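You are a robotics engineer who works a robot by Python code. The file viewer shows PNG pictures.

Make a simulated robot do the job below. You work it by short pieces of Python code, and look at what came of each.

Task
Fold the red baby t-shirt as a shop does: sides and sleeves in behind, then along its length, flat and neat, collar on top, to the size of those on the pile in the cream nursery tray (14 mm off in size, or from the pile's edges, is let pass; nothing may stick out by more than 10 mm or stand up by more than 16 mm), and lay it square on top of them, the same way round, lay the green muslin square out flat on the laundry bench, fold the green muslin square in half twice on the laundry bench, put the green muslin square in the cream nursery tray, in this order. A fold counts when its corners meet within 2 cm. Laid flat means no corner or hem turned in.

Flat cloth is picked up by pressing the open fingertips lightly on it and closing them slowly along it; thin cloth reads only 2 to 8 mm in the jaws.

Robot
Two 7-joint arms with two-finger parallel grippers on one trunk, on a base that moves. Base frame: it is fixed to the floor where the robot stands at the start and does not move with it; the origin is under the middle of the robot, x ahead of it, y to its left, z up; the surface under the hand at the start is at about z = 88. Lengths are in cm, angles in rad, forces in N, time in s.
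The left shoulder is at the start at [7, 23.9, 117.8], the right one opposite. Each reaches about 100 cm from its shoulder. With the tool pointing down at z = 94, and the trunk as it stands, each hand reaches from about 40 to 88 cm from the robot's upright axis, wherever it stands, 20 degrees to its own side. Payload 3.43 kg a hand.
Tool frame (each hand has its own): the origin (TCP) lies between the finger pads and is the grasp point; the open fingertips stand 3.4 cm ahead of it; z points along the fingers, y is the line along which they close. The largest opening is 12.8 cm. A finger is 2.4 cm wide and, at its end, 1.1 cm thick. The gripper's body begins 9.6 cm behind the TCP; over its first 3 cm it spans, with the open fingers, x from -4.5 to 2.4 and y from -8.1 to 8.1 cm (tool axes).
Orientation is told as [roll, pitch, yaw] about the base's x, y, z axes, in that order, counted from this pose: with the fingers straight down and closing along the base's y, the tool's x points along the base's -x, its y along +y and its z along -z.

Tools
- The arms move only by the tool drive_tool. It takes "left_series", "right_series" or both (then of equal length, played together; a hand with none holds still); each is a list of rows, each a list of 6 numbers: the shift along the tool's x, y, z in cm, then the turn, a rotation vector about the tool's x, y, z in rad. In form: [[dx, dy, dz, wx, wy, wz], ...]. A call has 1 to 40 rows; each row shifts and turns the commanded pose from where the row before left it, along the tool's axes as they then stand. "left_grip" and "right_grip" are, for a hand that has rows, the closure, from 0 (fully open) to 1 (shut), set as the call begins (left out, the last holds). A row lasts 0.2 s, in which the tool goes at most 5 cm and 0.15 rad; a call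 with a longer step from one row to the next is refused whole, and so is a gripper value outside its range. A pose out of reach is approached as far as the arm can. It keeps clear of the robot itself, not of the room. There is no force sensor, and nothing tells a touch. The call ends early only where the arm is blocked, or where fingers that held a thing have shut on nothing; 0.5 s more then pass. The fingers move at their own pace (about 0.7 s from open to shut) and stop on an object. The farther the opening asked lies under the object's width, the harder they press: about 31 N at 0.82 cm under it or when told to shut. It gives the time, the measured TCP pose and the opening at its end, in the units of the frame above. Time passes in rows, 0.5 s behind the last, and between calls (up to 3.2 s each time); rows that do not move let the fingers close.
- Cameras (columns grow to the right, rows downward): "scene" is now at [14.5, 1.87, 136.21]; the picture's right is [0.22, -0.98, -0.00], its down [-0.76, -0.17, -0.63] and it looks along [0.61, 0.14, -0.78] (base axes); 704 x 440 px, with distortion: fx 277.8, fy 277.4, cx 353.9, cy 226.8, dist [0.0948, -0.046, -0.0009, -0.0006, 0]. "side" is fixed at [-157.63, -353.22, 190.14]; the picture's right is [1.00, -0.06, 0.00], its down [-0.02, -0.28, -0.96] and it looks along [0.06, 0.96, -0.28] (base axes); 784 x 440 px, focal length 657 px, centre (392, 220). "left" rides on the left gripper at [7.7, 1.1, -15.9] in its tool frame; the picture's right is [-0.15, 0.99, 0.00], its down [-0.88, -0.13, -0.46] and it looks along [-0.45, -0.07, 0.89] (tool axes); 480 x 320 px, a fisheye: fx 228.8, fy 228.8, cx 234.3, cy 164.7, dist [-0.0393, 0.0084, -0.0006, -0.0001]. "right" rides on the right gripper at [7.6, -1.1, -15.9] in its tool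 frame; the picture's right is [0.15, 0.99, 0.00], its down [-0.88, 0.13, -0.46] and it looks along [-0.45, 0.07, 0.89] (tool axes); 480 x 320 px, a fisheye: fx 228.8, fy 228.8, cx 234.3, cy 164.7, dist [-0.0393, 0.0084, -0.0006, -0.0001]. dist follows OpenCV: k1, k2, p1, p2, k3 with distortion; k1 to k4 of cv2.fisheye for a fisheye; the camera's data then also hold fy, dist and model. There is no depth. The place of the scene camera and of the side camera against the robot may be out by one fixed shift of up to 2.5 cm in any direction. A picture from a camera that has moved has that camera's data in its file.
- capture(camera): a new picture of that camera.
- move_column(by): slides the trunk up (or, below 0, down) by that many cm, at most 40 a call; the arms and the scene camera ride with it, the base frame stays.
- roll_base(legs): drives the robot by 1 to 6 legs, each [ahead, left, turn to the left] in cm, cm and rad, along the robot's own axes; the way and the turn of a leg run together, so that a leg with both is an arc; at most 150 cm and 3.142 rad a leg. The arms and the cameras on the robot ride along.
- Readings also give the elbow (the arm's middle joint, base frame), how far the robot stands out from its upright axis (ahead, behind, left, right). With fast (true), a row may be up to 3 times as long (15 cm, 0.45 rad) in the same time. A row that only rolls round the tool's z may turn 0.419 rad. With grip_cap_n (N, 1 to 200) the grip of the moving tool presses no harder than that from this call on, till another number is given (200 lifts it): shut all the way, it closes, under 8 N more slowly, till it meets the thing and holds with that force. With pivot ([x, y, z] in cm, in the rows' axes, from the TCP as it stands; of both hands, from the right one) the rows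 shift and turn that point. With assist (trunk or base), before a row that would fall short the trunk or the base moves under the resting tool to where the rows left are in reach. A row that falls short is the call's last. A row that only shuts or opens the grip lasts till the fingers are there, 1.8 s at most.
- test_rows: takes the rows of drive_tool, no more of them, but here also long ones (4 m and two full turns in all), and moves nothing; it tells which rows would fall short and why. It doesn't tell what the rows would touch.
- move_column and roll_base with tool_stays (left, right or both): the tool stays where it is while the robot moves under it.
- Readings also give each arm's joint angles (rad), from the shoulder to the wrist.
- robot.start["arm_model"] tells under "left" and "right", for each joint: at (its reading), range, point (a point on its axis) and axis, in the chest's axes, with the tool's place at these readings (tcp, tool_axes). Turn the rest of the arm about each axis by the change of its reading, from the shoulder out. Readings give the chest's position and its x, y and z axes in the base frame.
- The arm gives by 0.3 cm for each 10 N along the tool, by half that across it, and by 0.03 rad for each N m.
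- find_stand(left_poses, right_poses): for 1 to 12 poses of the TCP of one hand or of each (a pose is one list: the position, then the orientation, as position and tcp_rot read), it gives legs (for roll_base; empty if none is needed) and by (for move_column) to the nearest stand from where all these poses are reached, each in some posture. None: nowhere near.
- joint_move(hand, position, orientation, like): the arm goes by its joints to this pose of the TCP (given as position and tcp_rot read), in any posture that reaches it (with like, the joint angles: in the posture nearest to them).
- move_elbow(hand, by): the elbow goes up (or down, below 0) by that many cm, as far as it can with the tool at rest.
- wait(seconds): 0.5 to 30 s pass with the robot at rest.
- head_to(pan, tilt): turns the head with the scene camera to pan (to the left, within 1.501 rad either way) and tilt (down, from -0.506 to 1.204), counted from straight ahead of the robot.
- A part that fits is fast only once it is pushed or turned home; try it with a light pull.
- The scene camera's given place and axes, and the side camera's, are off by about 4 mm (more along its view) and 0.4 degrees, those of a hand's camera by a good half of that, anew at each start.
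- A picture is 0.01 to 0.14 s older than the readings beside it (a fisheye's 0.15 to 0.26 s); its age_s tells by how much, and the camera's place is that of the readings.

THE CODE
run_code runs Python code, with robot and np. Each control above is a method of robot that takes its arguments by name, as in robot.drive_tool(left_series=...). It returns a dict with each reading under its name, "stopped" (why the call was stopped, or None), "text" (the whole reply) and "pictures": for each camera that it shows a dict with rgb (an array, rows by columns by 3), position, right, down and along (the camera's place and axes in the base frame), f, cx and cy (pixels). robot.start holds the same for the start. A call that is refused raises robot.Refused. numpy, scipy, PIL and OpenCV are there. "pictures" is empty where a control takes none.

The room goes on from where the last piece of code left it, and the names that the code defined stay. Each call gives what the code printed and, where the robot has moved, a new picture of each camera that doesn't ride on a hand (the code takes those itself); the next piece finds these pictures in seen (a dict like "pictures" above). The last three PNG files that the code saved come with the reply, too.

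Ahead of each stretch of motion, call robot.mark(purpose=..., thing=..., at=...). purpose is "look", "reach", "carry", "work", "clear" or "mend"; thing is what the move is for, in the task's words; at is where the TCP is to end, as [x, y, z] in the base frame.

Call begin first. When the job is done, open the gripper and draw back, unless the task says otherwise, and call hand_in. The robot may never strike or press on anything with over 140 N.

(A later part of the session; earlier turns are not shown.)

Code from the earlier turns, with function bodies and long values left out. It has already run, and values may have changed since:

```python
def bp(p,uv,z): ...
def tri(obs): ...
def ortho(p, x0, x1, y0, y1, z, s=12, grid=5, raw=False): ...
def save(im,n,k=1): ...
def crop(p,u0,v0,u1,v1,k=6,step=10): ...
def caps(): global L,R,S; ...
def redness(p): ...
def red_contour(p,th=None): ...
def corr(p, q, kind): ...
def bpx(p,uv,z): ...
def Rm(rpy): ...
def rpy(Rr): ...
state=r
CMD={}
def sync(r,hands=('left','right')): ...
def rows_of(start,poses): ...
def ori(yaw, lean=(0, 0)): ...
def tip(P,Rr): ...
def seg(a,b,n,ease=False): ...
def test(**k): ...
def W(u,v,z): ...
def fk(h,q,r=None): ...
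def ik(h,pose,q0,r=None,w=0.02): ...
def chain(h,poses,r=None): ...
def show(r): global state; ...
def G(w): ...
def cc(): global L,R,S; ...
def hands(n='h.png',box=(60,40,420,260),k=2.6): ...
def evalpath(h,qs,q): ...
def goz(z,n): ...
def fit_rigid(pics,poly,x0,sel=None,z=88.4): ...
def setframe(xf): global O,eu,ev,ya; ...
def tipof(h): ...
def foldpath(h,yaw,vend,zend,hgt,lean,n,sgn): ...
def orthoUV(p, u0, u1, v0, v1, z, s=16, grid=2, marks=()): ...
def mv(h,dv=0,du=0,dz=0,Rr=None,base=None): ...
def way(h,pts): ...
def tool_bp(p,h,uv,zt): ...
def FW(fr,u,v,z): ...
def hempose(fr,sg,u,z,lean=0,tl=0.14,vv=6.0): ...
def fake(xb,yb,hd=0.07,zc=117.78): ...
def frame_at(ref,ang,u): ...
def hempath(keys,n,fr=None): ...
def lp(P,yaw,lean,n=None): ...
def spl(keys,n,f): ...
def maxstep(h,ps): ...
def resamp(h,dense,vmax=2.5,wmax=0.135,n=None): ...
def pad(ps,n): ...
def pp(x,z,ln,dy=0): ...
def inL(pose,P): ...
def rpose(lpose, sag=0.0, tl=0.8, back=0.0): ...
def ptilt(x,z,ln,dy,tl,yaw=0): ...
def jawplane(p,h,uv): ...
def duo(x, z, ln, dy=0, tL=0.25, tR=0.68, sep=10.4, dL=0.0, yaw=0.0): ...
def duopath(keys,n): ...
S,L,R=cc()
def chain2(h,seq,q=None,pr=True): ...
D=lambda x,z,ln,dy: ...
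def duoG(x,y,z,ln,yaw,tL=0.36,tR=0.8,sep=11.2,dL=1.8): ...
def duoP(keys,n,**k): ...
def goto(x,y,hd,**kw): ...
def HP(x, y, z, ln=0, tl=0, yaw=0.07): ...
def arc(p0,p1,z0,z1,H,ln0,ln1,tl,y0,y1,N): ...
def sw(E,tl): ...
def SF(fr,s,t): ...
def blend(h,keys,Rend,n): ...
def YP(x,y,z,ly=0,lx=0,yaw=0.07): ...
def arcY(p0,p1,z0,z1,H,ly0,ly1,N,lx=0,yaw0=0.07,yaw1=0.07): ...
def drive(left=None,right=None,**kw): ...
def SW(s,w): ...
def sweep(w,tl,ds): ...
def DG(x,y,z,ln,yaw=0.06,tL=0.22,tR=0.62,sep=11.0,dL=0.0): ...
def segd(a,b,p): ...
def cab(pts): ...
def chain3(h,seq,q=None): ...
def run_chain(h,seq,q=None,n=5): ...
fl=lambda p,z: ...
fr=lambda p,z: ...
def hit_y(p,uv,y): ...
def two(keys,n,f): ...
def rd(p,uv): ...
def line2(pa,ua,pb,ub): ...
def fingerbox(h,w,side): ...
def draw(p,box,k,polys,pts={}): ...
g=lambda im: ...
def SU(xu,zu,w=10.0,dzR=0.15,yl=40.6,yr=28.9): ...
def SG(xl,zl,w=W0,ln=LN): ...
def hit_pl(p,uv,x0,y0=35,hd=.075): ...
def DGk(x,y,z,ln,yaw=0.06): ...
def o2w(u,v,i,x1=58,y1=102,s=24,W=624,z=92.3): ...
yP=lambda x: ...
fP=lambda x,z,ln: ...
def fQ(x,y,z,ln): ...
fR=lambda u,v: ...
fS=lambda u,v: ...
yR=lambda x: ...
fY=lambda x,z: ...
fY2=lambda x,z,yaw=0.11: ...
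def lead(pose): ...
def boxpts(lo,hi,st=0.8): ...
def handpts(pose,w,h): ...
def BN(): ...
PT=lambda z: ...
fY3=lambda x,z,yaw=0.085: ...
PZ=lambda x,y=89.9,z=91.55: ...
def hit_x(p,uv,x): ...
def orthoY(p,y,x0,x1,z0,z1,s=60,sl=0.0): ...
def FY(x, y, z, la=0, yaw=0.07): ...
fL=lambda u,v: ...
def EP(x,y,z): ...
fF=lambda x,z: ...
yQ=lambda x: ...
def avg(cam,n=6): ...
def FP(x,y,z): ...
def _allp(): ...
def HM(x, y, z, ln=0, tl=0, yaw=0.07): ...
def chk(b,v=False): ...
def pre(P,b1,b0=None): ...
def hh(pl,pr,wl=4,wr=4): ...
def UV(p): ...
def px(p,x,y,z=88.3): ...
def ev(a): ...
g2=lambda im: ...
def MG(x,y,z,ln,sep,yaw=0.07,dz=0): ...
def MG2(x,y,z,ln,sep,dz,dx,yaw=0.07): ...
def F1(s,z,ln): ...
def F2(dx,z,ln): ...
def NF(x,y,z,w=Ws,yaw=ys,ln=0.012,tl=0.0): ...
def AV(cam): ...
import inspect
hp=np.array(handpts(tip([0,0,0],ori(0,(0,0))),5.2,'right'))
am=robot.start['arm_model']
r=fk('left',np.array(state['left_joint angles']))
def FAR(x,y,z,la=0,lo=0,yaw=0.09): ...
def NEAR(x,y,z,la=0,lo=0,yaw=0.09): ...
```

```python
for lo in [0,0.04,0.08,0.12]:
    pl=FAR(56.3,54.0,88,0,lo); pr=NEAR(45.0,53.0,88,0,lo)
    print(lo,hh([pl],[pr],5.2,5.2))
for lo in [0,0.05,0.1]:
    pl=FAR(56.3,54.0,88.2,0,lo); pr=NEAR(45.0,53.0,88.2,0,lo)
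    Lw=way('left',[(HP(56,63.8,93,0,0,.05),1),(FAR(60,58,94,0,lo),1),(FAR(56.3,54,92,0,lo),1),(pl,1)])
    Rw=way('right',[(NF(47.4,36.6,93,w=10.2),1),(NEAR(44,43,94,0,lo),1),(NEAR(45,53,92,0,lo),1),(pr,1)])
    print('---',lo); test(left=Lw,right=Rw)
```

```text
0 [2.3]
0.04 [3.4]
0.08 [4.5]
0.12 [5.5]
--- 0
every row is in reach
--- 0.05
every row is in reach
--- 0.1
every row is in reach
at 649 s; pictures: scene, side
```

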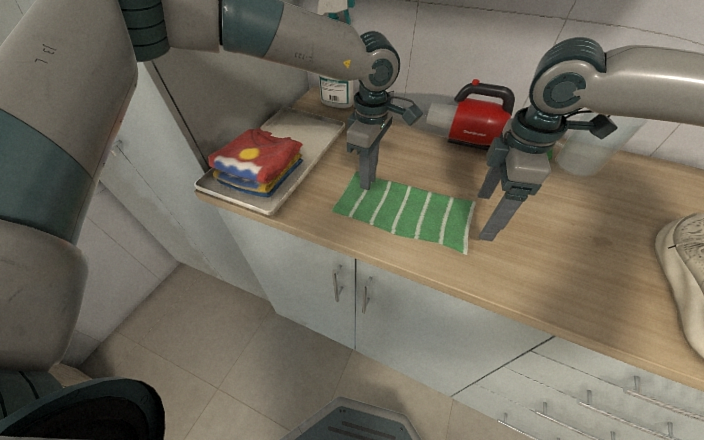

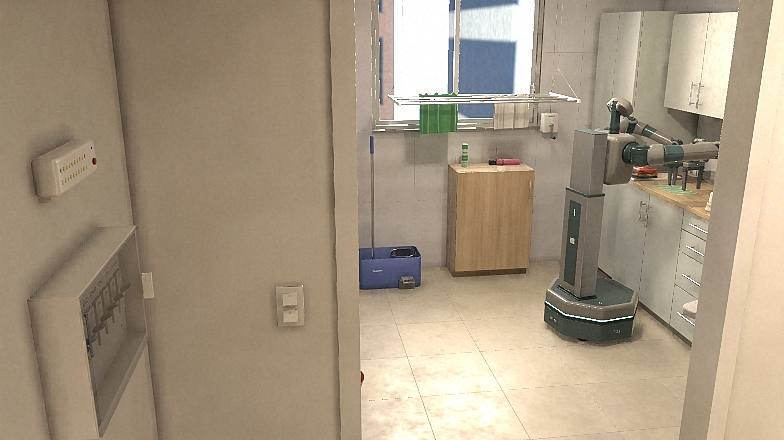

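```python
pl=FAR(52,54.0,88.2,0,0); pr=NEAR(45.0,53.0,88.2,0,0)
Lw=way('left',[(HP(56,63.8,93,0,0,.05),1),(FAR(60,58,94,0,0),1),(pl,1)])
Rw=way('right',[(NF(47.4,36.6,93,w=10.2),1),(NEAR(44,43,94,0,0),1),(pr,1)])
print('close test'); test(left=Lw,right=Rw)
lo=0.05
def PAIR(x,y,z,la=0,lo=0.05,yaw=0.09,d=11.4):
    e=np.array([np.cos(yaw),np.sin(yaw)]); c=np.array([x,y])
    a=c+e*d/2; b=c-e*d/2
    return FAR(a[0],a[1],z,la,lo,yaw),NEAR(b[0],b[1],z,la,lo,yaw)
seq=[(50.6,53.5,92,0),(50.6,53.5,88.2,0),(50.3,57,96,0.1),(49.5,68,104,0.3),(50,62,95,0.45),(50.6,54,89.3,0.5),(50.6,52,93,0.3),(50.6,54,88.3,0),(51,58,98,0.2),(55,70,106,0.4),(62,85,107,0.5),(62.5,97,105,0.5),(63,90,95,0.5),(63.3,83,89.6,0.5)]
PL=[PAIR(*s)[0] for s in seq]; PR=[PAIR(*s)[1] for s in seq]
Lw=way('left',[(HP(56,63.8,93,0,0,.05),1),(FAR(60,58,94,0,lo),1)]+[(p,1) for p in PL])
Rw=way('right',[(NF(47.4,36.6,93,w=10.2),1),(NEAR(44,43,94,0,lo),1)]+[(p,1) for p in PR])
test(left=Lw,right=Rw)
o=run_chain('left',Lw); print(type(o),len(o)); print(o[0])
```

```text
close test
left hand would fall short: row 3 (row 3: the arm would meet the other arm; short by 1.6 cm and 0.0 rad; another posture of the arm reaches the last pose; with assist the robot looks for a place from which the rows are in reach)
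right hand would fall short: row 3 (row 3: the arm would meet the other arm; short by 0.8 cm and 0.0 rad; another posture of the arm reaches the last pose; with assist the robot looks for a place from which the rows are in reach)
left hand would fall short: row 13, 14, 15, 16 (row 13: the arm would meet the other arm; short by 1.4 cm and 0.0 rad; another posture of the arm reaches the last pose; with assist the robot looks for a place from which the rows are in reach)
right hand would fall short: row 13, 14, 15 (row 13: the arm would meet the other arm; short by 15.7 cm and 0.087 rad; the last pose is in reach with the trunk moved by -20.0 cm; with assist the robot looks for a place from which the rows are in reach)
Traceback (most recent call last):
  File "code136", line 7, in run_chain
    else: rr=fake(*r);q,e_=ik(h,P,q,rr)
                           ~~^^^^^^^^^^
  File "code9", line 16, in ik
    s=least_squares(f,np.clip(q0,lo+.021,hi-.021),bounds=(lo+.02,hi-.02));return s.x,np.linalg.norm(s.fun[:6])
  File "code9", line 15, in f
    p,Rr,_=fk(h,q,r);return np.r_[(p-pose[0]),20*Rot.from_matrix(Rr@pose[1].T).as_rotvec(),w*(q-q0)]
           ~~^^^^^^^
  File "code9", line 10, in fk
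    C=np.array(r['chest axes']).T;c=np.array(r['chest position'])
      ~~~~~~~~^^^^^^^^^^^^^^^^^
ValueError: setting an array element with a sequence. The requested array has an inhomogeneous shape after 2 dimensions. The detected shape was (3, 3) + inhomogeneous part.
at 649 s; pictures: scene, side
```

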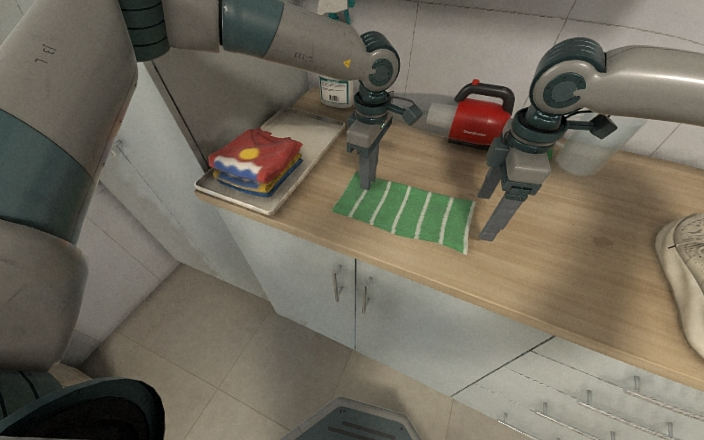

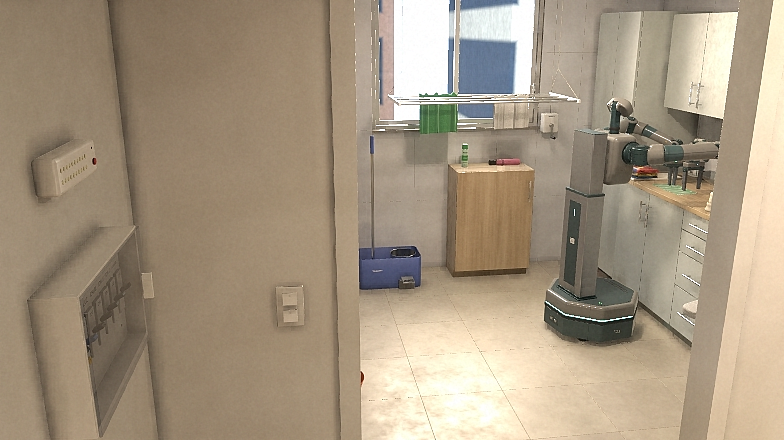

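```python
def PAIR(x,y,z,la=0,lo=0.05,yaw=0.09,d=11.4):
    "returns (left=near, right=far)"
    e=np.array([np.cos(yaw),np.sin(yaw)]); c=np.array([x,y])
    a=c+e*d/2; b=c-e*d/2
    return NEAR(b[0],b[1],z,la,lo,yaw),FAR(a[0],a[1],z,la,lo,yaw)
seq=[(50.6,53.5,92,0),(50.6,53.5,88.2,0),(50.3,57,96,0.1),(49.5,68,104,0.3),(50,62,95,0.45),(50.6,54,89.3,0.5),(50.6,52,93,0.3),(50.6,54,88.3,0),(51,58,98,0.2),(55,70,106,0.4),(62,85,107,0.5),(62.5,97,105,0.5),(63,90,95,0.5),(63.3,83,89.6,0.5)]
PL=[PAIR(*s)[0] for s in seq]; PR=[PAIR(*s)[1] for s in seq]
Lw=way('left',[(HP(53,63.8,93,0,0,.05),1),(NEAR(46,60,94,0,lo),1)]+[(p,1) for p in PL])
Rw=way('right',[(NF(47.4,36.6,93,w=10.2),1),(FAR(57,44,94,0,lo),1)]+[(p,1) for p in PR])
test(left=Lw,right=Rw)
from scipy.spatial.transform import Rotation as Rot
def as6(p):
    R0=np.diag([-1.,1,-1])
    return list(map(float,p[0]))+list(map(float,Rot.from_matrix(p[1]@R0.T).as_euler('xyz')))
print(as6(CMD['right']), state['right_tcp_rot'])
idx=[7,9,10,11,12,13]
r=robot.find_stand(left_poses=[as6(PL[i]) for i in idx],right_poses=[as6(PR[i]) for i in idx]); print(r['text'] if isinstance(r,dict) else r)
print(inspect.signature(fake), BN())
```

```text
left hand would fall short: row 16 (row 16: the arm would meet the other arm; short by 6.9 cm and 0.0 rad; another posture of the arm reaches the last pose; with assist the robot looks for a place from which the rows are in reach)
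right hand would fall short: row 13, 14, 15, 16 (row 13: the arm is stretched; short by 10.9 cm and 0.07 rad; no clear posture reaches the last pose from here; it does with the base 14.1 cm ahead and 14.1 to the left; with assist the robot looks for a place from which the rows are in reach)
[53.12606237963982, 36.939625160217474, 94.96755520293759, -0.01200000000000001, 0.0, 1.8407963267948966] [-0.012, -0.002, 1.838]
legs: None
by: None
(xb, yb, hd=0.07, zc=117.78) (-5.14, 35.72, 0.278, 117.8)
at 649 s; pictures: scene, side
```

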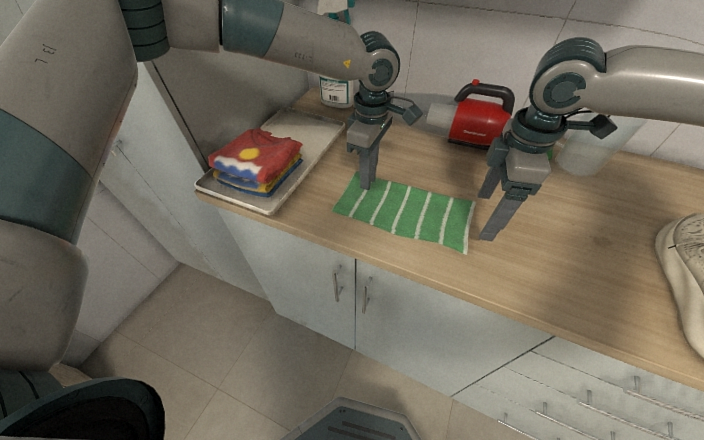

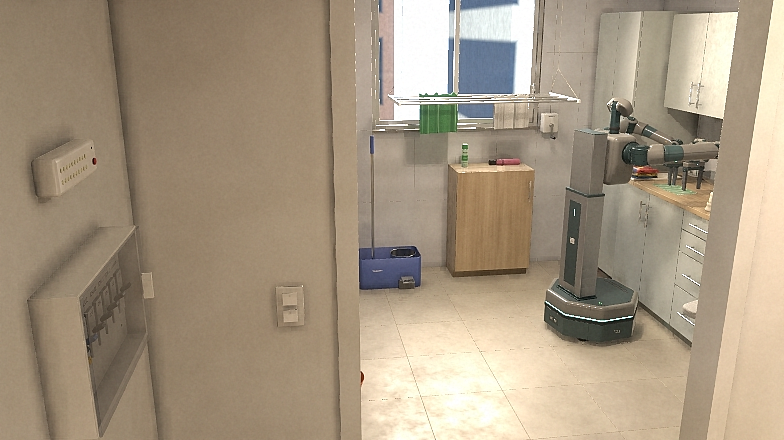

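```python
b0=BN()
o=run_chain('left',[(p,b0) for p in Lw[:4]]); print(len(o), o[-1])
cc()
save(g(crop(S,260,380,460,440,6,10)),'a.png',1)
SD=robot.capture(camera='side')['pictures']['side']
save(crop(SD,530,255,670,355,7,10),'b.png',1)
```

```text
4 (array([ 1.774,  0.337, -1.905,  1.941, -1.53 ,  1.248, -1.756]), np.float64(5.068983828832666e-07), array([[ -2.82 ,  53.357, 117.84 ],
       [ -4.912,  60.684, 117.83 ],
       [  5.341,  68.027, 120.309],
       [ 31.237,  82.691, 125.267],
       [ 37.316,  73.722, 122.231],
       [ 43.58 ,  52.872, 115.167],
       [ 43.851,  52.896, 109.674]]))
at 649 s; pictures: a.png, b.png
```

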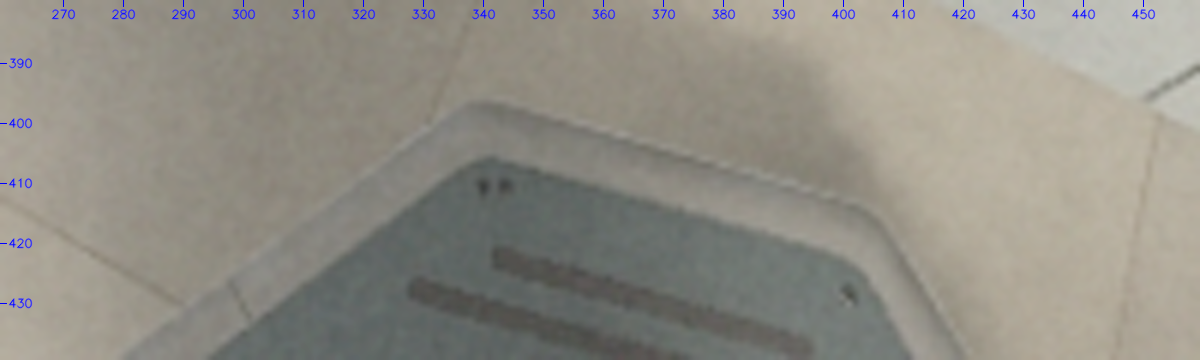

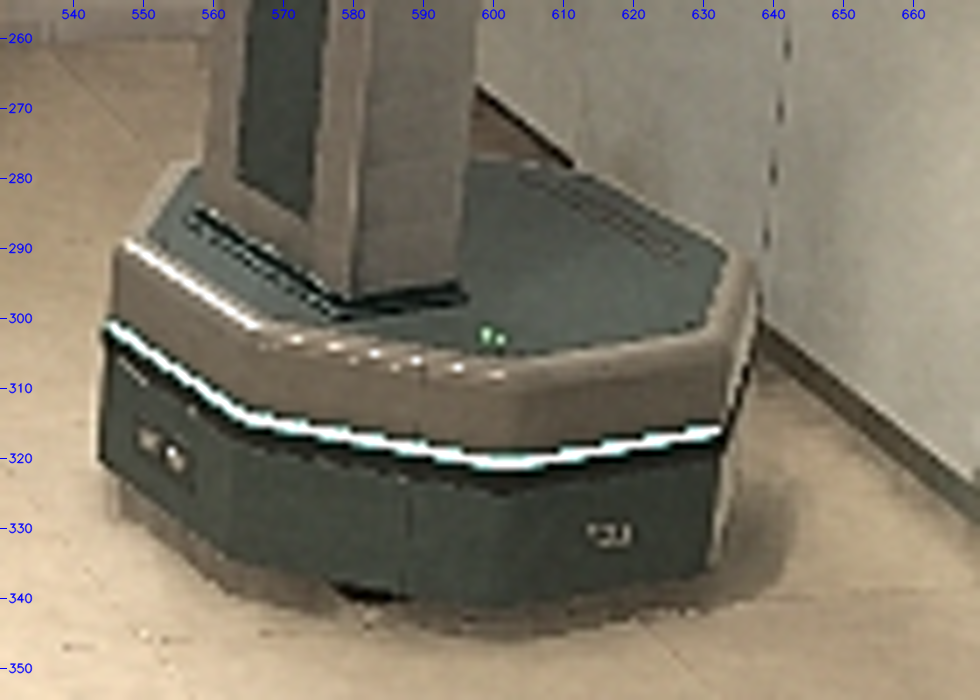

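```python
xb,yb,hd,zc=BN()
Rb=np.array([[np.cos(hd),np.sin(hd)],[-np.sin(hd),np.cos(hd)]])
for z in [20,25,28]:
    for uv in [(339,396),(404,414),(280,439),(421,439)]:
        P=bp(S,uv,z); v=Rb@(np.ravel(P)[:2]-[xb,yb]); print(z,uv,v.round(1),np.hypot(*v).round(1))
# cabinet door foot
for uv in [(451,397),(355,349),(275,313)]:
    print([np.ravel(bp(S,uv,z)).round(1) for z in (8,12)])
def segd(a,b,c,d):
    t=np.linspace(0,1,15)[:,None]; A=a+(b-a)*t; B=c+(d-c)*t
    return np.linalg.norm(A[:,None]-B[None],axis=2).min()
def evalstand(b,seq,verbose=False):
    PL=[PAIR(*s)[0] for s in seq]; PR=[PAIR(*s)[1] for s in seq]
    oL=run_chain('left',[(p,b0) for p in Lw[:3]]+[(p,b) for p in PL],n=3)[3:]
    oR=run_chain('right',[(p,b0) for p in Rw[:3]]+[(p,b) for p in PR],n=3)[3:]
    out=[]
    for s,a,c in zip(seq,oL,oR):
        dd=min(segd(a[2][i],a[2][j],c[2][k],c[2][l]) for (i,j) in [(3,4),(4,5)] for (k,l) in [(3,4),(4,5),(5,6)])
        out.append((round(a[1],2),round(c[1],2),round(a[0][3],2),round(c[0][3],2),round(float(cab(a[2])),1),round(dd,1)))
        if verbose: print(s,out[-1],a[0].round(2),c[0].round(2),a[2][3].round(0),c[2][3].round(0))
    return np.array(out)
seq2=[(50.6,54,92,0),(50.6,54,88.3,0),(55,70,106,0.4),(62.5,97,105,0.6),(63,90,95,0.6),(63.3,83,89.6,0.6)]
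for b in [(2,40,.75,117.8),(0,45,.7,117.8),(0,40,.9,117.8),(0,50,.6,117.8),(0,45,.9,117.8)]:
    print(b); evalstand(b,seq2,True)
```

```text
20 (339, 396) [27.8 10.9] 29.8
20 (404, 414) [ 27.8 -11.8] 30.2
20 (280, 439) [12.5 26.5] 29.3
20 (421, 439) [ 22.5 -17.8] 28.7
25 (339, 396) [27.2 10.6] 29.1
25 (404, 414) [ 27.2 -11.2] 29.4
25 (280, 439) [12.6 25.4] 28.4
25 (421, 439) [ 22.1 -16.9] 27.8
28 (339, 396) [26.8 10.4] 28.7
28 (404, 414) [ 26.8 -10.8] 28.9
28 (280, 439) [12.6 24.8] 27.8
28 (421, 439) [ 21.9 -16.4] 27.3
[array([40.4, 17.2,  8. ]), array([39.4, 18. , 12. ])]
[array([37.5, 57.7,  8. ]), array([36.5, 57.2, 12. ])]
[array([33.6, 97.7,  8. ]), array([32.7, 96. , 12. ])]
(2, 40, 0.75, 117.8)
(50.6, 54, 92, 0) (np.float64(0.0), np.float64(0.0), np.float64(1.79), np.float64(2.12), 17.5, np.float64(14.1)) [ 1.81 -0.17 -1.75  1.79 -1.43  1.29 -1.87] [ 1.69  0.94 -1.7   2.12  1.67 -1.49 -1.31] [ 28.  82. 127.] [ 66.  22. 121.]
(50.6, 54, 88.3, 0) (np.float64(0.0), np.float64(0.0), np.float64(1.79), np.float64(2.12), 17.5, np.float64(14.1)) [ 1.76 -0.18 -1.81  1.79 -1.49  1.25 -1.85] [ 1.63  0.94 -1.73  2.12  1.59 -1.44 -1.31] [ 28.  82. 125.] [ 66.  22. 119.]
(55, 70, 106, 0.4) (np.float64(0.0), np.float64(0.0), np.float64(1.55), np.float64(1.8), 19.5, np.float64(14.0)) [ 2.05 -0.13 -1.77  1.55 -1.35  1.63 -2.21] [ 1.77  0.81 -1.51  1.8   1.77 -1.34 -1.47] [ 24.  81. 137.] [ 66.  27. 125.]
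(62.5, 97, 105, 0.6) (np.float64(0.0), np.float64(0.0), np.float64(1.07), np.float64(0.77), 14.1, np.float64(13.1)) [ 1.93 -0.05 -2.01  1.07 -1.61  1.55 -2.76] [ 1.65  0.22 -1.44  0.77  1.78 -1.19 -1.96] [ 24.  86. 132.] [ 59.  51. 122.]
(63, 90, 95, 0.6) (np.float64(0.0), np.float64(0.0), np.float64(1.17), np.float64(1.15), 16.0, np.float64(13.6)) [ 1.83 -0.13 -2.05  1.17 -1.66  1.51 -2.54] [ 1.52  0.46 -1.48  1.15  1.7  -1.04 -1.85] [ 27.  84. 127.] [ 64.  43. 116.]
(63.3, 83, 89.6, 0.6) (np.float64(0.0), np.float64(0.0), np.float64(1.19), np.float64(1.37), 18.7, np.float64(13.7)) [ 1.76 -0.23 -2.07  1.19 -1.68  1.51 -2.39] [ 1.44  0.63 -1.51  1.37  1.65 -0.95 -1.81] [ 29.  81. 124.] [ 65.  35. 113.]
(0, 45, 0.7, 117.8)
(50.6, 54, 92, 0) (np.float64(0.0), np.float64(0.0), np.float64(1.71), np.float64(2.12), 16.4, np.float64(14.1)) [ 1.8  -0.25 -1.74  1.71 -1.42  1.3  -1.82] [ 1.69  1.   -1.7   2.12  1.67 -1.51 -1.42] [ 29.  83. 127.] [ 63.  21. 121.]
(50.6, 54, 88.3, 0) (np.float64(0.0), np.float64(0.0), np.float64(1.71), np.float64(2.12), 16.5, np.float64(14.1)) [ 1.76 -0.26 -1.8   1.71 -1.47  1.26 -1.81] [ 1.63  1.   -1.73  2.12  1.59 -1.45 -1.42] [ 30.  83. 125.] [ 63.  21. 119.]
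(55, 70, 106, 0.4) (np.float64(0.0), np.float64(0.0), np.float64(1.49), np.float64(1.81), 17.7, np.float64(14.0)) [ 2.05 -0.19 -1.76  1.49 -1.33  1.66 -2.15] [ 1.77  0.86 -1.51  1.81  1.8  -1.35 -1.56] [ 26.  83. 137.] [ 63.  27. 124.]
(62.5, 97, 105, 0.6) (np.float64(0.0), np.float64(0.0), np.float64(1.09), np.float64(0.87), 11.6, np.float64(13.0)) [ 1.94 -0.07 -2.    1.09 -1.58  1.59 -2.68] [ 1.65  0.28 -1.44  0.87  1.81 -1.2  -1.97] [ 24.  89. 132.] [ 58.  51. 122.]
(63, 90, 95, 0.6) (np.float64(0.0), np.float64(0.0), np.float64(1.16), np.float64(1.19), 13.5, np.float64(13.4)) [ 1.83 -0.16 -2.05  1.16 -1.63  1.54 -2.47] [ 1.52  0.49 -1.49  1.19  1.73 -1.05 -1.9 ] [ 28.  86. 127.] [ 62.  43. 116.]
(63.3, 83, 89.6, 0.6) (np.float64(0.0), np.float64(0.0), np.float64(1.15), np.float64(1.38), 16.8, np.float64(13.5)) [ 1.75 -0.28 -2.06  1.15 -1.64  1.54 -2.35] [ 1.44  0.66 -1.51  1.38  1.69 -0.97 -1.88] [ 30.  82. 124.] [ 63.  36. 113.]
(0, 40, 0.9, 117.8)
(50.6, 54, 92, 0) (np.float64(0.0), np.float64(0.0), np.float64(1.6), np.float64(2.18), 21.6, np.float64(14.1)) [ 1.79 -0.34 -1.72  1.6  -1.41  1.32 -2.04] [ 1.7   1.18 -1.71  2.18  1.66 -1.52 -1.34] [ 23.  79. 126.] [ 65.  22. 120.]
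(50.6, 54, 88.3, 0) (np.float64(0.0), np.float64(0.0), np.float64(1.6), np.float64(2.17), 21.5, np.float64(14.1)) [ 1.74 -0.35 -1.78  1.6  -1.46  1.28 -2.02] [ 1.64  1.17 -1.74  2.17  1.58 -1.46 -1.34] [ 24.  79. 124.] [ 65.  22. 119.]
(55, 70, 106, 0.4) (np.float64(0.0), np.float64(0.0), np.float64(1.33), np.float64(1.87), 24.5, np.float64(14.0)) [ 2.04 -0.33 -1.74  1.33 -1.38  1.64 -2.36] [ 1.8   1.04 -1.53  1.87  1.77 -1.36 -1.48] [ 21.  77. 135.] [ 66.  27. 124.]
(62.5, 97, 105, 0.6) (np.float64(0.24), np.float64(0.0), np.float64(0.66), np.float64(0.95), 19.4, np.float64(13.6)) [ 1.87 -0.35 -2.02  0.66 -1.57  1.51 -2.98] [ 1.66  0.48 -1.47  0.95  1.78 -1.17 -1.89] [ 23.  79. 128.] [ 61.  51. 122.]
(63, 90, 95, 0.6) (np.float64(0.0), np.float64(0.0), np.float64(0.8), np.float64(1.26), 21.4, np.float64(13.7)) [ 1.72 -0.38 -1.93  0.8  -1.76  1.54 -2.76] [ 1.52  0.69 -1.51  1.26  1.71 -1.02 -1.82] [ 24.  79. 122.] [ 64.  42. 117.]
(63.3, 83, 89.6, 0.6) (np.float64(0.87), np.float64(0.0), np.float64(0.94), np.float64(1.45), 22.2, np.float64(15.1)) [ 1.45 -0.38 -1.57  0.94 -2.24  1.75 -2.69] [ 1.44  0.86 -1.53  1.45  1.67 -0.93 -1.8 ] [ 24.  78. 113.] [ 66.  35. 114.]
(0, 50, 0.6, 117.8)
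(50.6, 54, 92, 0) (np.float64(0.0), np.float64(0.0), np.float64(1.73), np.float64(2.13), 14.7, np.float64(14.1)) [ 1.81 -0.26 -1.75  1.73 -1.42  1.3  -1.7 ] [ 1.69  0.98 -1.7   2.13  1.67 -1.51 -1.49] [ 33.  84. 127.] [ 60.  21. 121.]
(50.6, 54, 88.3, 0) (np.float64(0.0), np.float64(0.0), np.float64(1.73), np.float64(2.13), 15.0, np.float64(14.1)) [ 1.76 -0.27 -1.8   1.73 -1.47  1.26 -1.69] [ 1.63  0.98 -1.73  2.13  1.59 -1.46 -1.49] [ 33.  84. 125.] [ 60.  21. 119.]
(55, 70, 106, 0.4) (np.float64(0.0), np.float64(0.0), np.float64(1.54), np.float64(1.83), 14.0, np.float64(14.0)) [ 2.06 -0.18 -1.75  1.54 -1.29  1.68 -2.03] [ 1.76  0.83 -1.5   1.83  1.83 -1.35 -1.62] [ 29.  85. 137.] [ 61.  27. 124.]
(62.5, 97, 105, 0.6) (np.float64(0.0), np.float64(0.0), np.float64(1.27), np.float64(0.94), 6.8, np.float64(13.0)) [ 1.98  0.02 -2.    1.27 -1.56  1.63 -2.51] [ 1.65  0.26 -1.44  0.94  1.82 -1.2  -1.97] [ 26.  94. 134.] [ 58.  51. 122.]
(63, 90, 95, 0.6) (np.float64(0.0), np.float64(0.0), np.float64(1.3), np.float64(1.23), 8.4, np.float64(13.4)) [ 1.85 -0.1  -2.04  1.3  -1.6   1.59 -2.32] [ 1.51  0.46 -1.48  1.23  1.75 -1.06 -1.92] [ 30.  91. 128.] [ 61.  43. 116.]
(63.3, 83, 89.6, 0.6) (np.float64(0.0), np.float64(0.0), np.float64(1.26), np.float64(1.41), 12.8, np.float64(13.4)) [ 1.77 -0.23 -2.06  1.26 -1.61  1.59 -2.21] [ 1.43  0.63 -1.5   1.41  1.71 -0.98 -1.93] [ 33.  86. 125.] [ 62.  36. 113.]
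(0, 45, 0.9, 117.8)
(50.6, 54, 92, 0) (np.float64(1.18), np.float64(0.0), np.float64(1.62), np.float64(2.26), 17.4, np.float64(15.0)) [ 1.61 -0.38 -1.57  1.62 -1.59  1.49 -1.95] [ 1.71  1.3  -1.7   2.26  1.65 -1.54 -1.38] [ 25.  84. 119.] [ 64.  21. 120.]
(50.6, 54, 88.3, 0) (np.float64(1.16), np.float64(0.0), np.float64(1.62), np.float64(2.26), 17.6, np.float64(15.0)) [ 1.47 -0.38 -1.57  1.62 -1.71  1.55 -1.95] [ 1.64  1.3  -1.74  2.26  1.57 -1.47 -1.38] [ 24.  83. 114.] [ 64.  22. 118.]
(55, 70, 106, 0.4) (np.float64(0.43), np.float64(0.0), np.float64(1.34), np.float64(1.96), 19.8, np.float64(14.5)) [ 1.93 -0.38 -1.57  1.34 -1.51  1.78 -2.27] [ 1.82  1.15 -1.53  1.96  1.79 -1.38 -1.5 ] [ 23.  82. 132.] [ 65.  27. 123.]
(62.5, 97, 105, 0.6) (np.float64(0.0), np.float64(0.0), np.float64(0.76), np.float64(1.17), 15.9, np.float64(13.6)) [ 1.84 -0.35 -1.82  0.76 -1.74  1.63 -2.89] [ 1.67  0.63 -1.49  1.17  1.78 -1.15 -1.81] [ 23.  84. 127.] [ 63.  50. 122.]
(63, 90, 95, 0.6) (np.float64(0.22), np.float64(0.0), np.float64(0.89), np.float64(1.42), 17.1, np.float64(14.1)) [ 1.56 -0.38 -1.57  0.89 -2.15  1.77 -2.74] [ 1.53  0.82 -1.53  1.42  1.71 -1.   -1.78] [ 25.  84. 117.] [ 66.  42. 117.]
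(63.3, 83, 89.6, 0.6) (np.float64(2.11), np.float64(0.0), np.float64(1.07), np.float64(1.58), 17.7, np.float64(16.8)) [ 1.44 -0.38 -1.57  1.07 -2.23  1.78 -2.58] [ 1.45  0.98 -1.55  1.58  1.68 -0.91 -1.79] [ 24.  83. 113.] [ 66.  35. 115.]
at 649 s; pictures: none, as the robot has not moved
```

```python
YW=0.10
def PR2(x,y,z,la=0,lo=0.05,yaw=None,d=10.95):
    return PAIR(x,y,z,la,lo,YW if yaw is None else yaw,d)
pl,pr=PR2(50.55,52.9,93)
print(pl[0],pr[0])
e=np.array([np.cos(YW),np.sin(YW)]); a=np.array([50.55,52.9])-e*10.95/2; b=np.array([50.55,52.9])+e*10.95/2; print(a,b)
Lw=blend('left',[[53.5,64,91.8,0.08],[47.5,61.5,94,0.5],[44.0,56,94,0.9],[a[0],a[1],93,1]],pl[1],16)
Rw=blend('right',[[55,39,93.5,0.25],[57.3,44,94,0.65],[57.3,50,93.6,0.95],[b[0],b[1],93,1]],pr[1],16)
print(hh(Lw,Rw,5.2,7))
print(np.array([p[0]+3.4*p[1][:,2] for p in Lw]).round(1))
print(np.array([p[0]+3.4*p[1][:,2] for p in Rw]).round(1))
seq=[(50.55,52.9,88.1,0),(50.55,53.5,96,0.1),(50.4,55,102.5,0.3),(51,48,96,0.5),(51.7,40,89.4,0.55),(52,36,91,0.55)]
test(left=Lw+[PR2(*s)[0] for s in seq],right=Rw+[PR2(*s)[1] for s in seq])
oL=run_chain('left',[(p,b0) for p in Lw+[PR2(*s)[0] for s in seq]],n=2); oR=run_chain('right',[(p,b0) for p in Rw+[PR2(*s)[1] for s in seq]],n=2)
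for a_,c_ in list(zip(oL,oR))[::3]+[(oL[-1],oR[-1])]: print(a_[0].round(2),round(float(cab(a_[2])),1),c_[0].round(2),c_[2][3].round(0))
```

```text
[44.933 52.336 96.396] [56.167 53.464 96.396]
[45.102 52.353] [55.998 53.447]
[10.6  9.8  9.1  8.6  8.8  8.   5.3  4.4  2.5  2.   2.8  3.7  4.2  4.3  3.9  3.3]
[[54.2 64.  89.1]
 [54.3 64.1 90. ]
 [54.1 64.1 91. ]
 [53.5 64.  91.8]
 [52.3 63.7 92.5]
 [50.8 63.2 93.2]
 [49.1 62.5 93.7]
 [47.5 61.5 94. ]
 [46.1 60.2 94.2]
 [45.1 58.8 94.2]
 [44.4 57.3 94.2]
 [44.  56.  94. ]
 [44.  54.9 93.8]
 [44.2 53.9 93.6]
 [44.6 53.1 93.3]
 [45.1 52.4 93. ]]
[[53.6 37.3 92.1]
 [54.  37.7 92.7]
 [54.5 38.3 93.1]
 [55.  39.  93.5]
 [55.6 40.  93.8]
 [56.3 41.2 93.9]
 [56.9 42.5 94. ]
 [57.3 44.  94. ]
 [57.5 45.6 93.9]
 [57.6 47.2 93.9]
 [57.5 48.7 93.7]
 [57.3 50.  93.6]
 [57.  51.1 93.5]
 [56.7 52.  93.3]
 [56.4 52.7 93.2]
 [56.  53.4 93. ]]
every row is in reach
[ 1.8   0.4  -1.99  1.56 -1.34  1.26 -0.72] 14.3 [ 1.72  0.61 -1.75  1.9   1.65 -1.44 -0.36] [ 49.   4. 123.]
[ 1.84  0.42 -1.96  1.6  -1.33  1.29 -0.82] 14.0 [ 1.72  0.57 -1.72  1.81  1.69 -1.47 -0.68] [ 50.   5. 123.]
[ 1.87  0.47 -1.93  1.78 -1.36  1.31 -1.13] 13.0 [ 1.7   0.48 -1.69  1.67  1.71 -1.5  -1.15] [ 51.   9. 123.]
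[ 1.88  0.46 -1.89  1.94 -1.41  1.31 -1.49] 13.3 [ 1.68  0.36 -1.67  1.53  1.72 -1.52 -1.57] [ 51.  14. 122.]
[ 1.86  0.4  -1.86  1.98 -1.43  1.3  -1.71] 14.8 [ 1.66  0.27 -1.66  1.44  1.72 -1.53 -1.77] [ 51.  18. 122.]
[ 1.84  0.33 -1.85  1.93 -1.44  1.3  -1.77] 16.8 [ 1.66  0.22 -1.66  1.41  1.72 -1.53 -1.78] [ 51.  20. 121.]
[ 2.03  0.2  -1.85  1.83 -1.28  1.58 -1.79] 22.7 [ 1.7   0.34 -1.49  1.5   1.8  -1.42 -1.79] [ 51.  15. 124.]
[ 1.66 -0.38 -1.79  1.3  -1.52  1.9  -1.67] 44.4 [ 1.4   0.89 -1.44  1.82  1.79 -1.14 -2.11] [ 45.  -8. 113.]
[ 1.66 -0.38 -1.79  1.3  -1.52  1.9  -1.67] 44.4 [ 1.4   0.89 -1.44  1.82  1.79 -1.14 -2.11] [ 45.  -8. 113.]
at 649 s; pictures: scene, side
```

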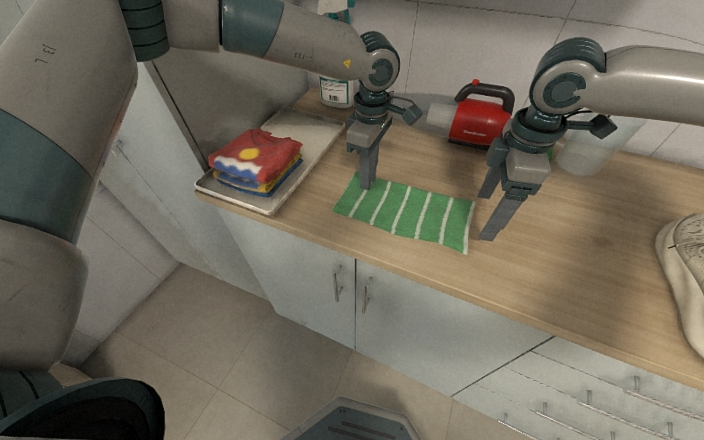

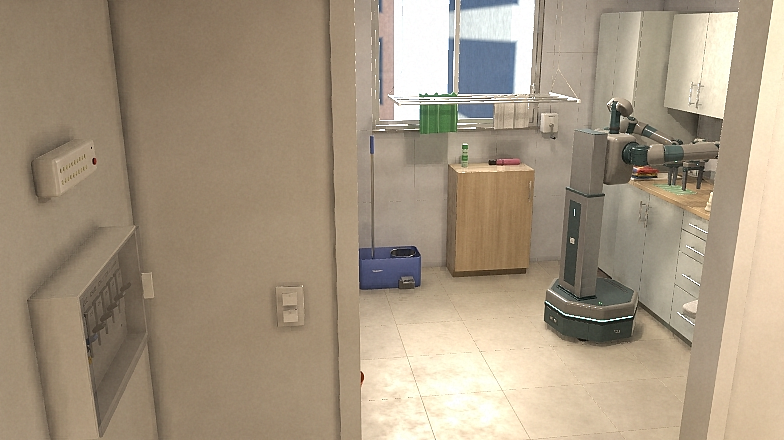

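```python
robot.mark(purpose='clear',thing='green muslin square',at=[53.8,63.9,91.5])
drive(left=way('left',[(HP(53.8,63.9,91.5,0,0,.05),3)]),quiet=True)
cc(); Sfold1=AV('scene'); Lfold1=AV('left')
pl,pr=PR2(50.55,52.9,93)
Lw=blend('left',[[50,63.5,93.3,0.33],[45,61,94,0.72],[43.8,56,94,0.98],[a[0],a[1],93,1]],pl[1],16)
Rw=blend('right',[[55,38.5,93.3,0.33],[57.3,42.5,94,0.72],[57.5,49.5,93.6,0.98],[b[0],b[1],93,1]],pr[1],16)
c=hh(Lw,Rw,5.2,7); print(c)
assert c.min()>3
robot.mark(purpose='reach',thing='green muslin square',at=[50.5,52.9,96.4])
drive(left=Lw,right=Rw,lw=5.2,rw=5.2,grip_cap_n=200)
L2=AV('left'); R2=AV('right'); S2=AV('scene')
save(g(ortho(Sfold1,38,64,32,72,88.2,25,2)),'a.png',1)
save(g(ortho(L2,38,64,32,72,88.2,25,2)),'b.png',1)
save(g(ortho(R2,38,64,32,72,88.2,25,2)),'c.png',1)
```

```text
[11.2 11.3 12.  10.8  9.2  8.4  7.7  5.7  4.2  4.3  4.7  5.   5.1  4.6  4.   3.3]
t 654.7 stop=None
 left tip [45.1  52.51 92.97] err [-0.01  0.15 -0.03] rerr 0.003 w 5.22 q [ 1.85  0.34 -1.85  1.96 -1.45  1.3  -1.74] elb [30.7, 82.5, 128.4]
 right tip [55.97 53.56 92.96] err [-0.01  0.11 -0.05] rerr 0.007 w 5.17 q [ 1.66  0.22 -1.66  1.43  1.72 -1.53 -1.76] elb [50.7, 20.2, 121.6]
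at 655 s; pictures: scene, side, a.png, b.png, c.png
```

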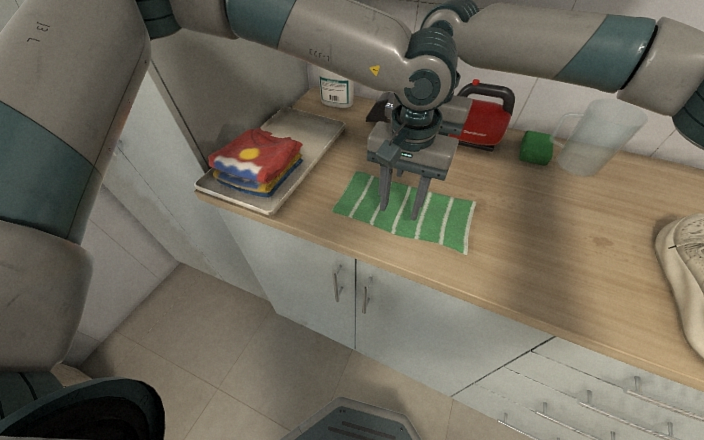

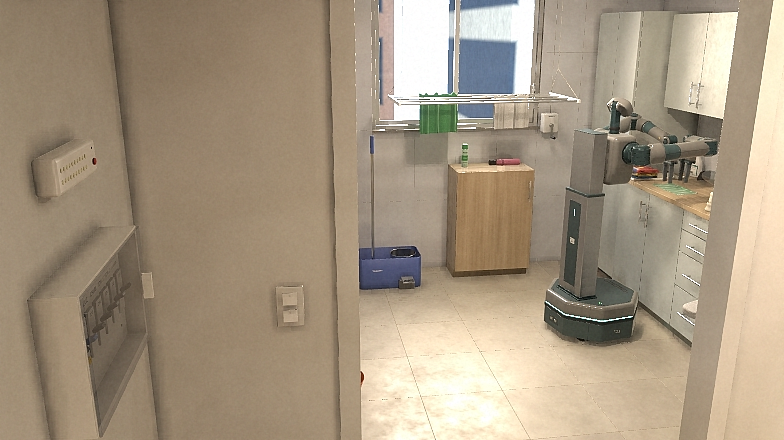

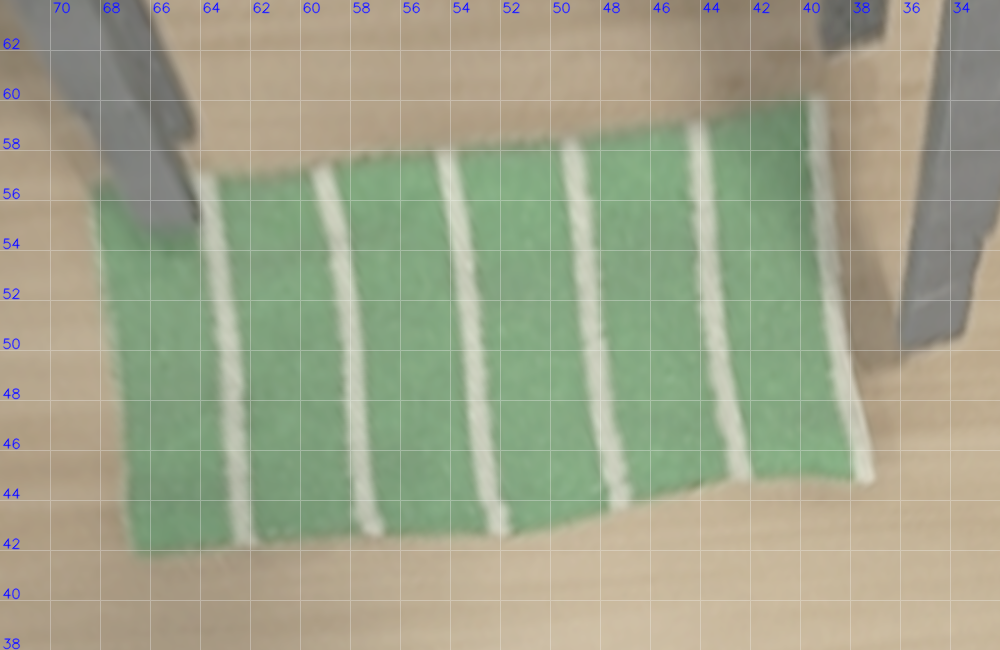

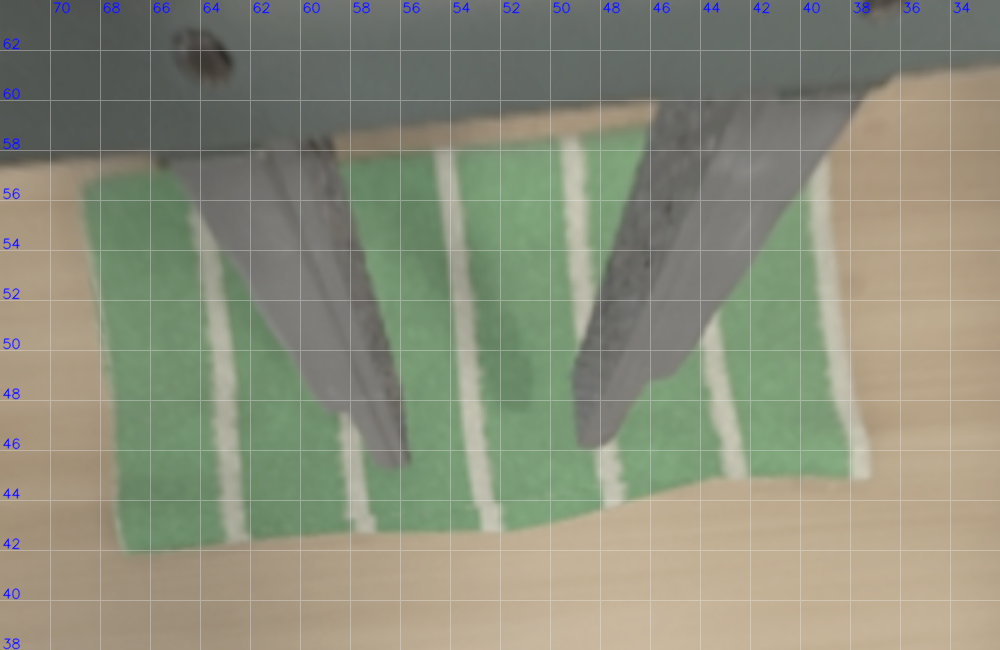

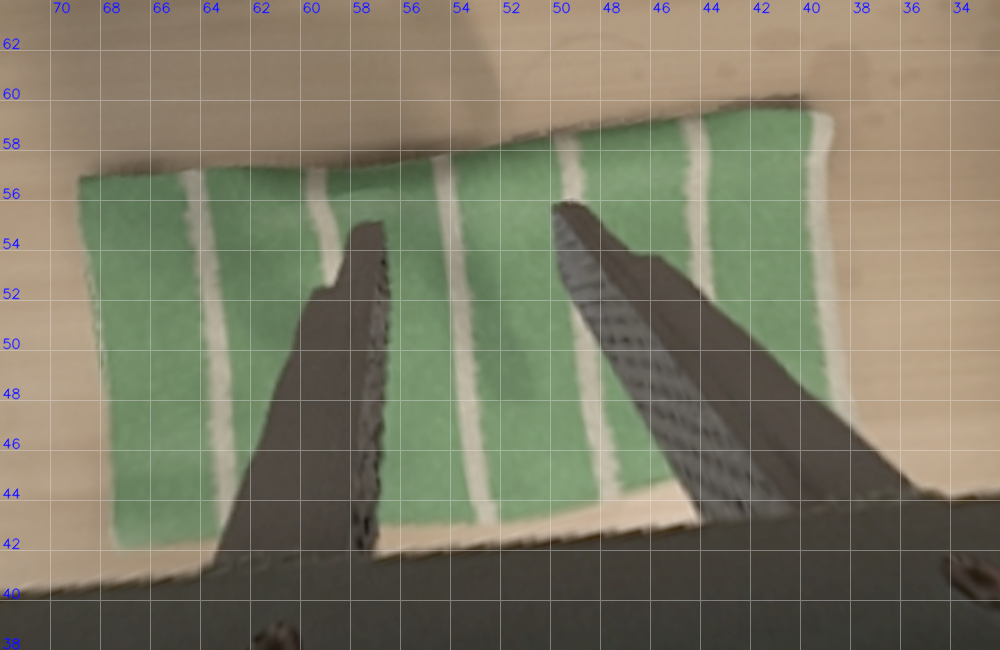

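```python
def st(im,lo=60,hi=230): return np.clip((im.astype(float)-lo)/(hi-lo)*255,0,255).astype(np.uint8)
save(np.hstack([st(g(ortho(L2,40,50,62,70,88.2,80,1))),st(g(ortho(L2,42,52,35,45,88.2,80,1)))]),'a.png',1)
save(st(g(ortho(L2,41,50,45,60,88.2,80,1))),'b.png',1)
save(st(g(ortho(R2,50,60,46,61,88.3,80,1))),'c.png',1)
```

```text
at 655 s; pictures: a.png, b.png, c.png
```

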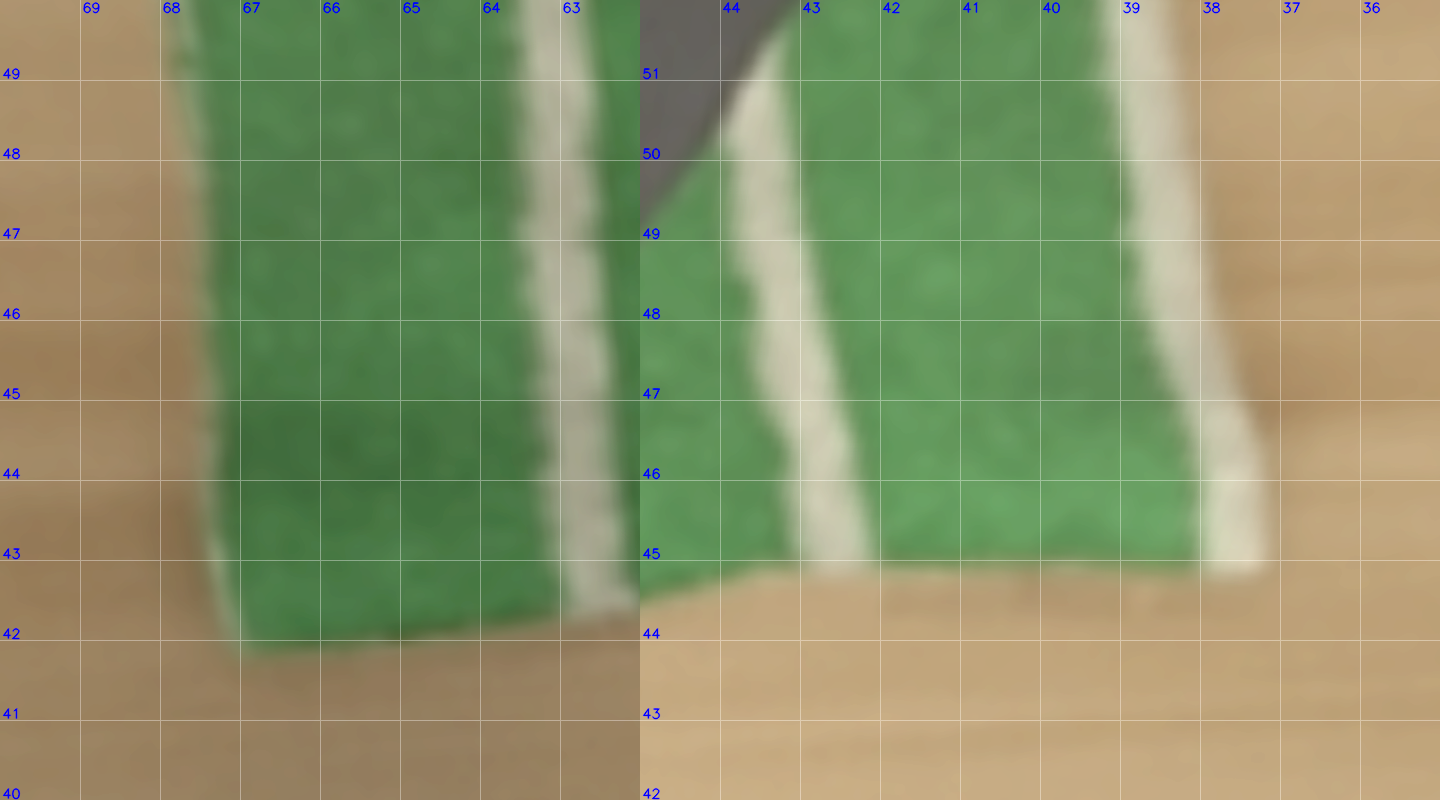

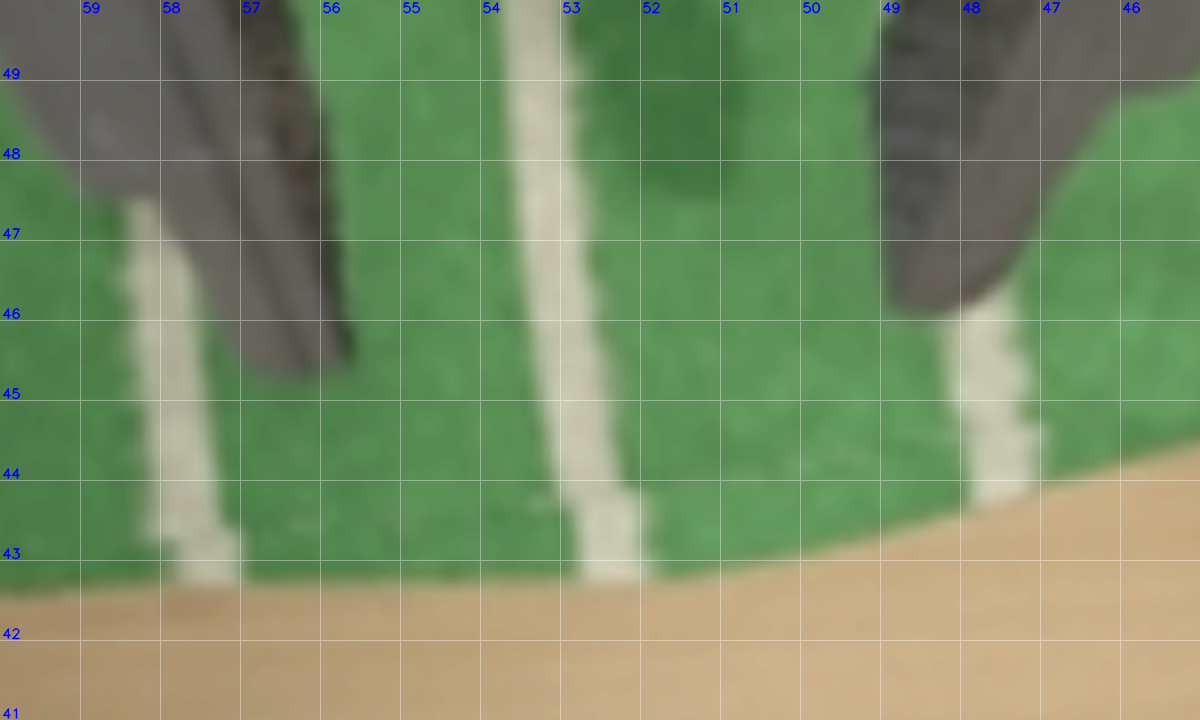

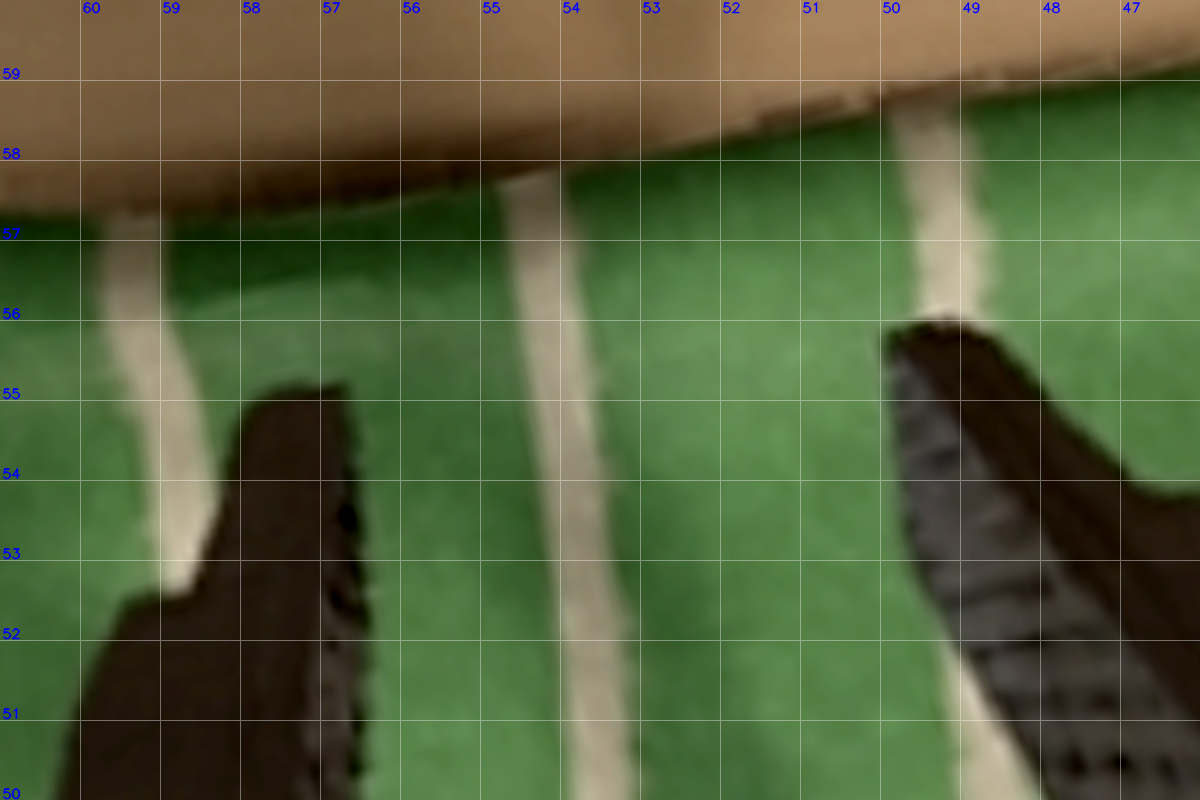

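```python
YW=0.12; D=10.8
def PR2(x,y,z,la=0,lo=0.04,yaw=None,d=None,dz=0.0):
    l,r=PAIR(x,y,z,la,lo,YW if yaw is None else yaw,D if d is None else d)
    return l,(r[0]+np.array([0,0,dz]),r[1])
def way2(pts):
    return dict(left=way('left',[(p[0],n) for p,n in pts]),right=way('right',[(p[1],n) for p,n in pts]))
cx,cy=50.75,52.93
robot.mark(purpose='reach',thing='green muslin square',at=[cx,cy,91.4])
drive(**way2([(PR2(cx,cy,89.2),3),(PR2(cx,cy,88.03,dz=-0.05),3)]))
L2=AV('left'); R2=AV('right'); S2=AV('scene'); Spre=S2
save(g(ortho(L2,38,64,32,72,88.2,25,2)),'b.png',1)
save(g(ortho(R2,38,64,32,72,88.2,25,2)),'c.png',1)
```

```text
t 656.1 stop=None
 left tip [45.41 52.46 88.27] err [0.01 0.18 0.24] rerr 0.005 w 5.24 q [ 1.78  0.32 -1.9   1.93 -1.52  1.25 -1.72] elb [31.7, 82.1, 125.6]
 right tip [56.04 53.65 88.19] err [-0.07  0.08  0.21] rerr 0.006 w 5.17 q [ 1.6   0.22 -1.68  1.44  1.65 -1.47 -1.77] elb [50.8, 20.5, 118.8]
at 656 s; pictures: scene, side, b.png, c.png
```

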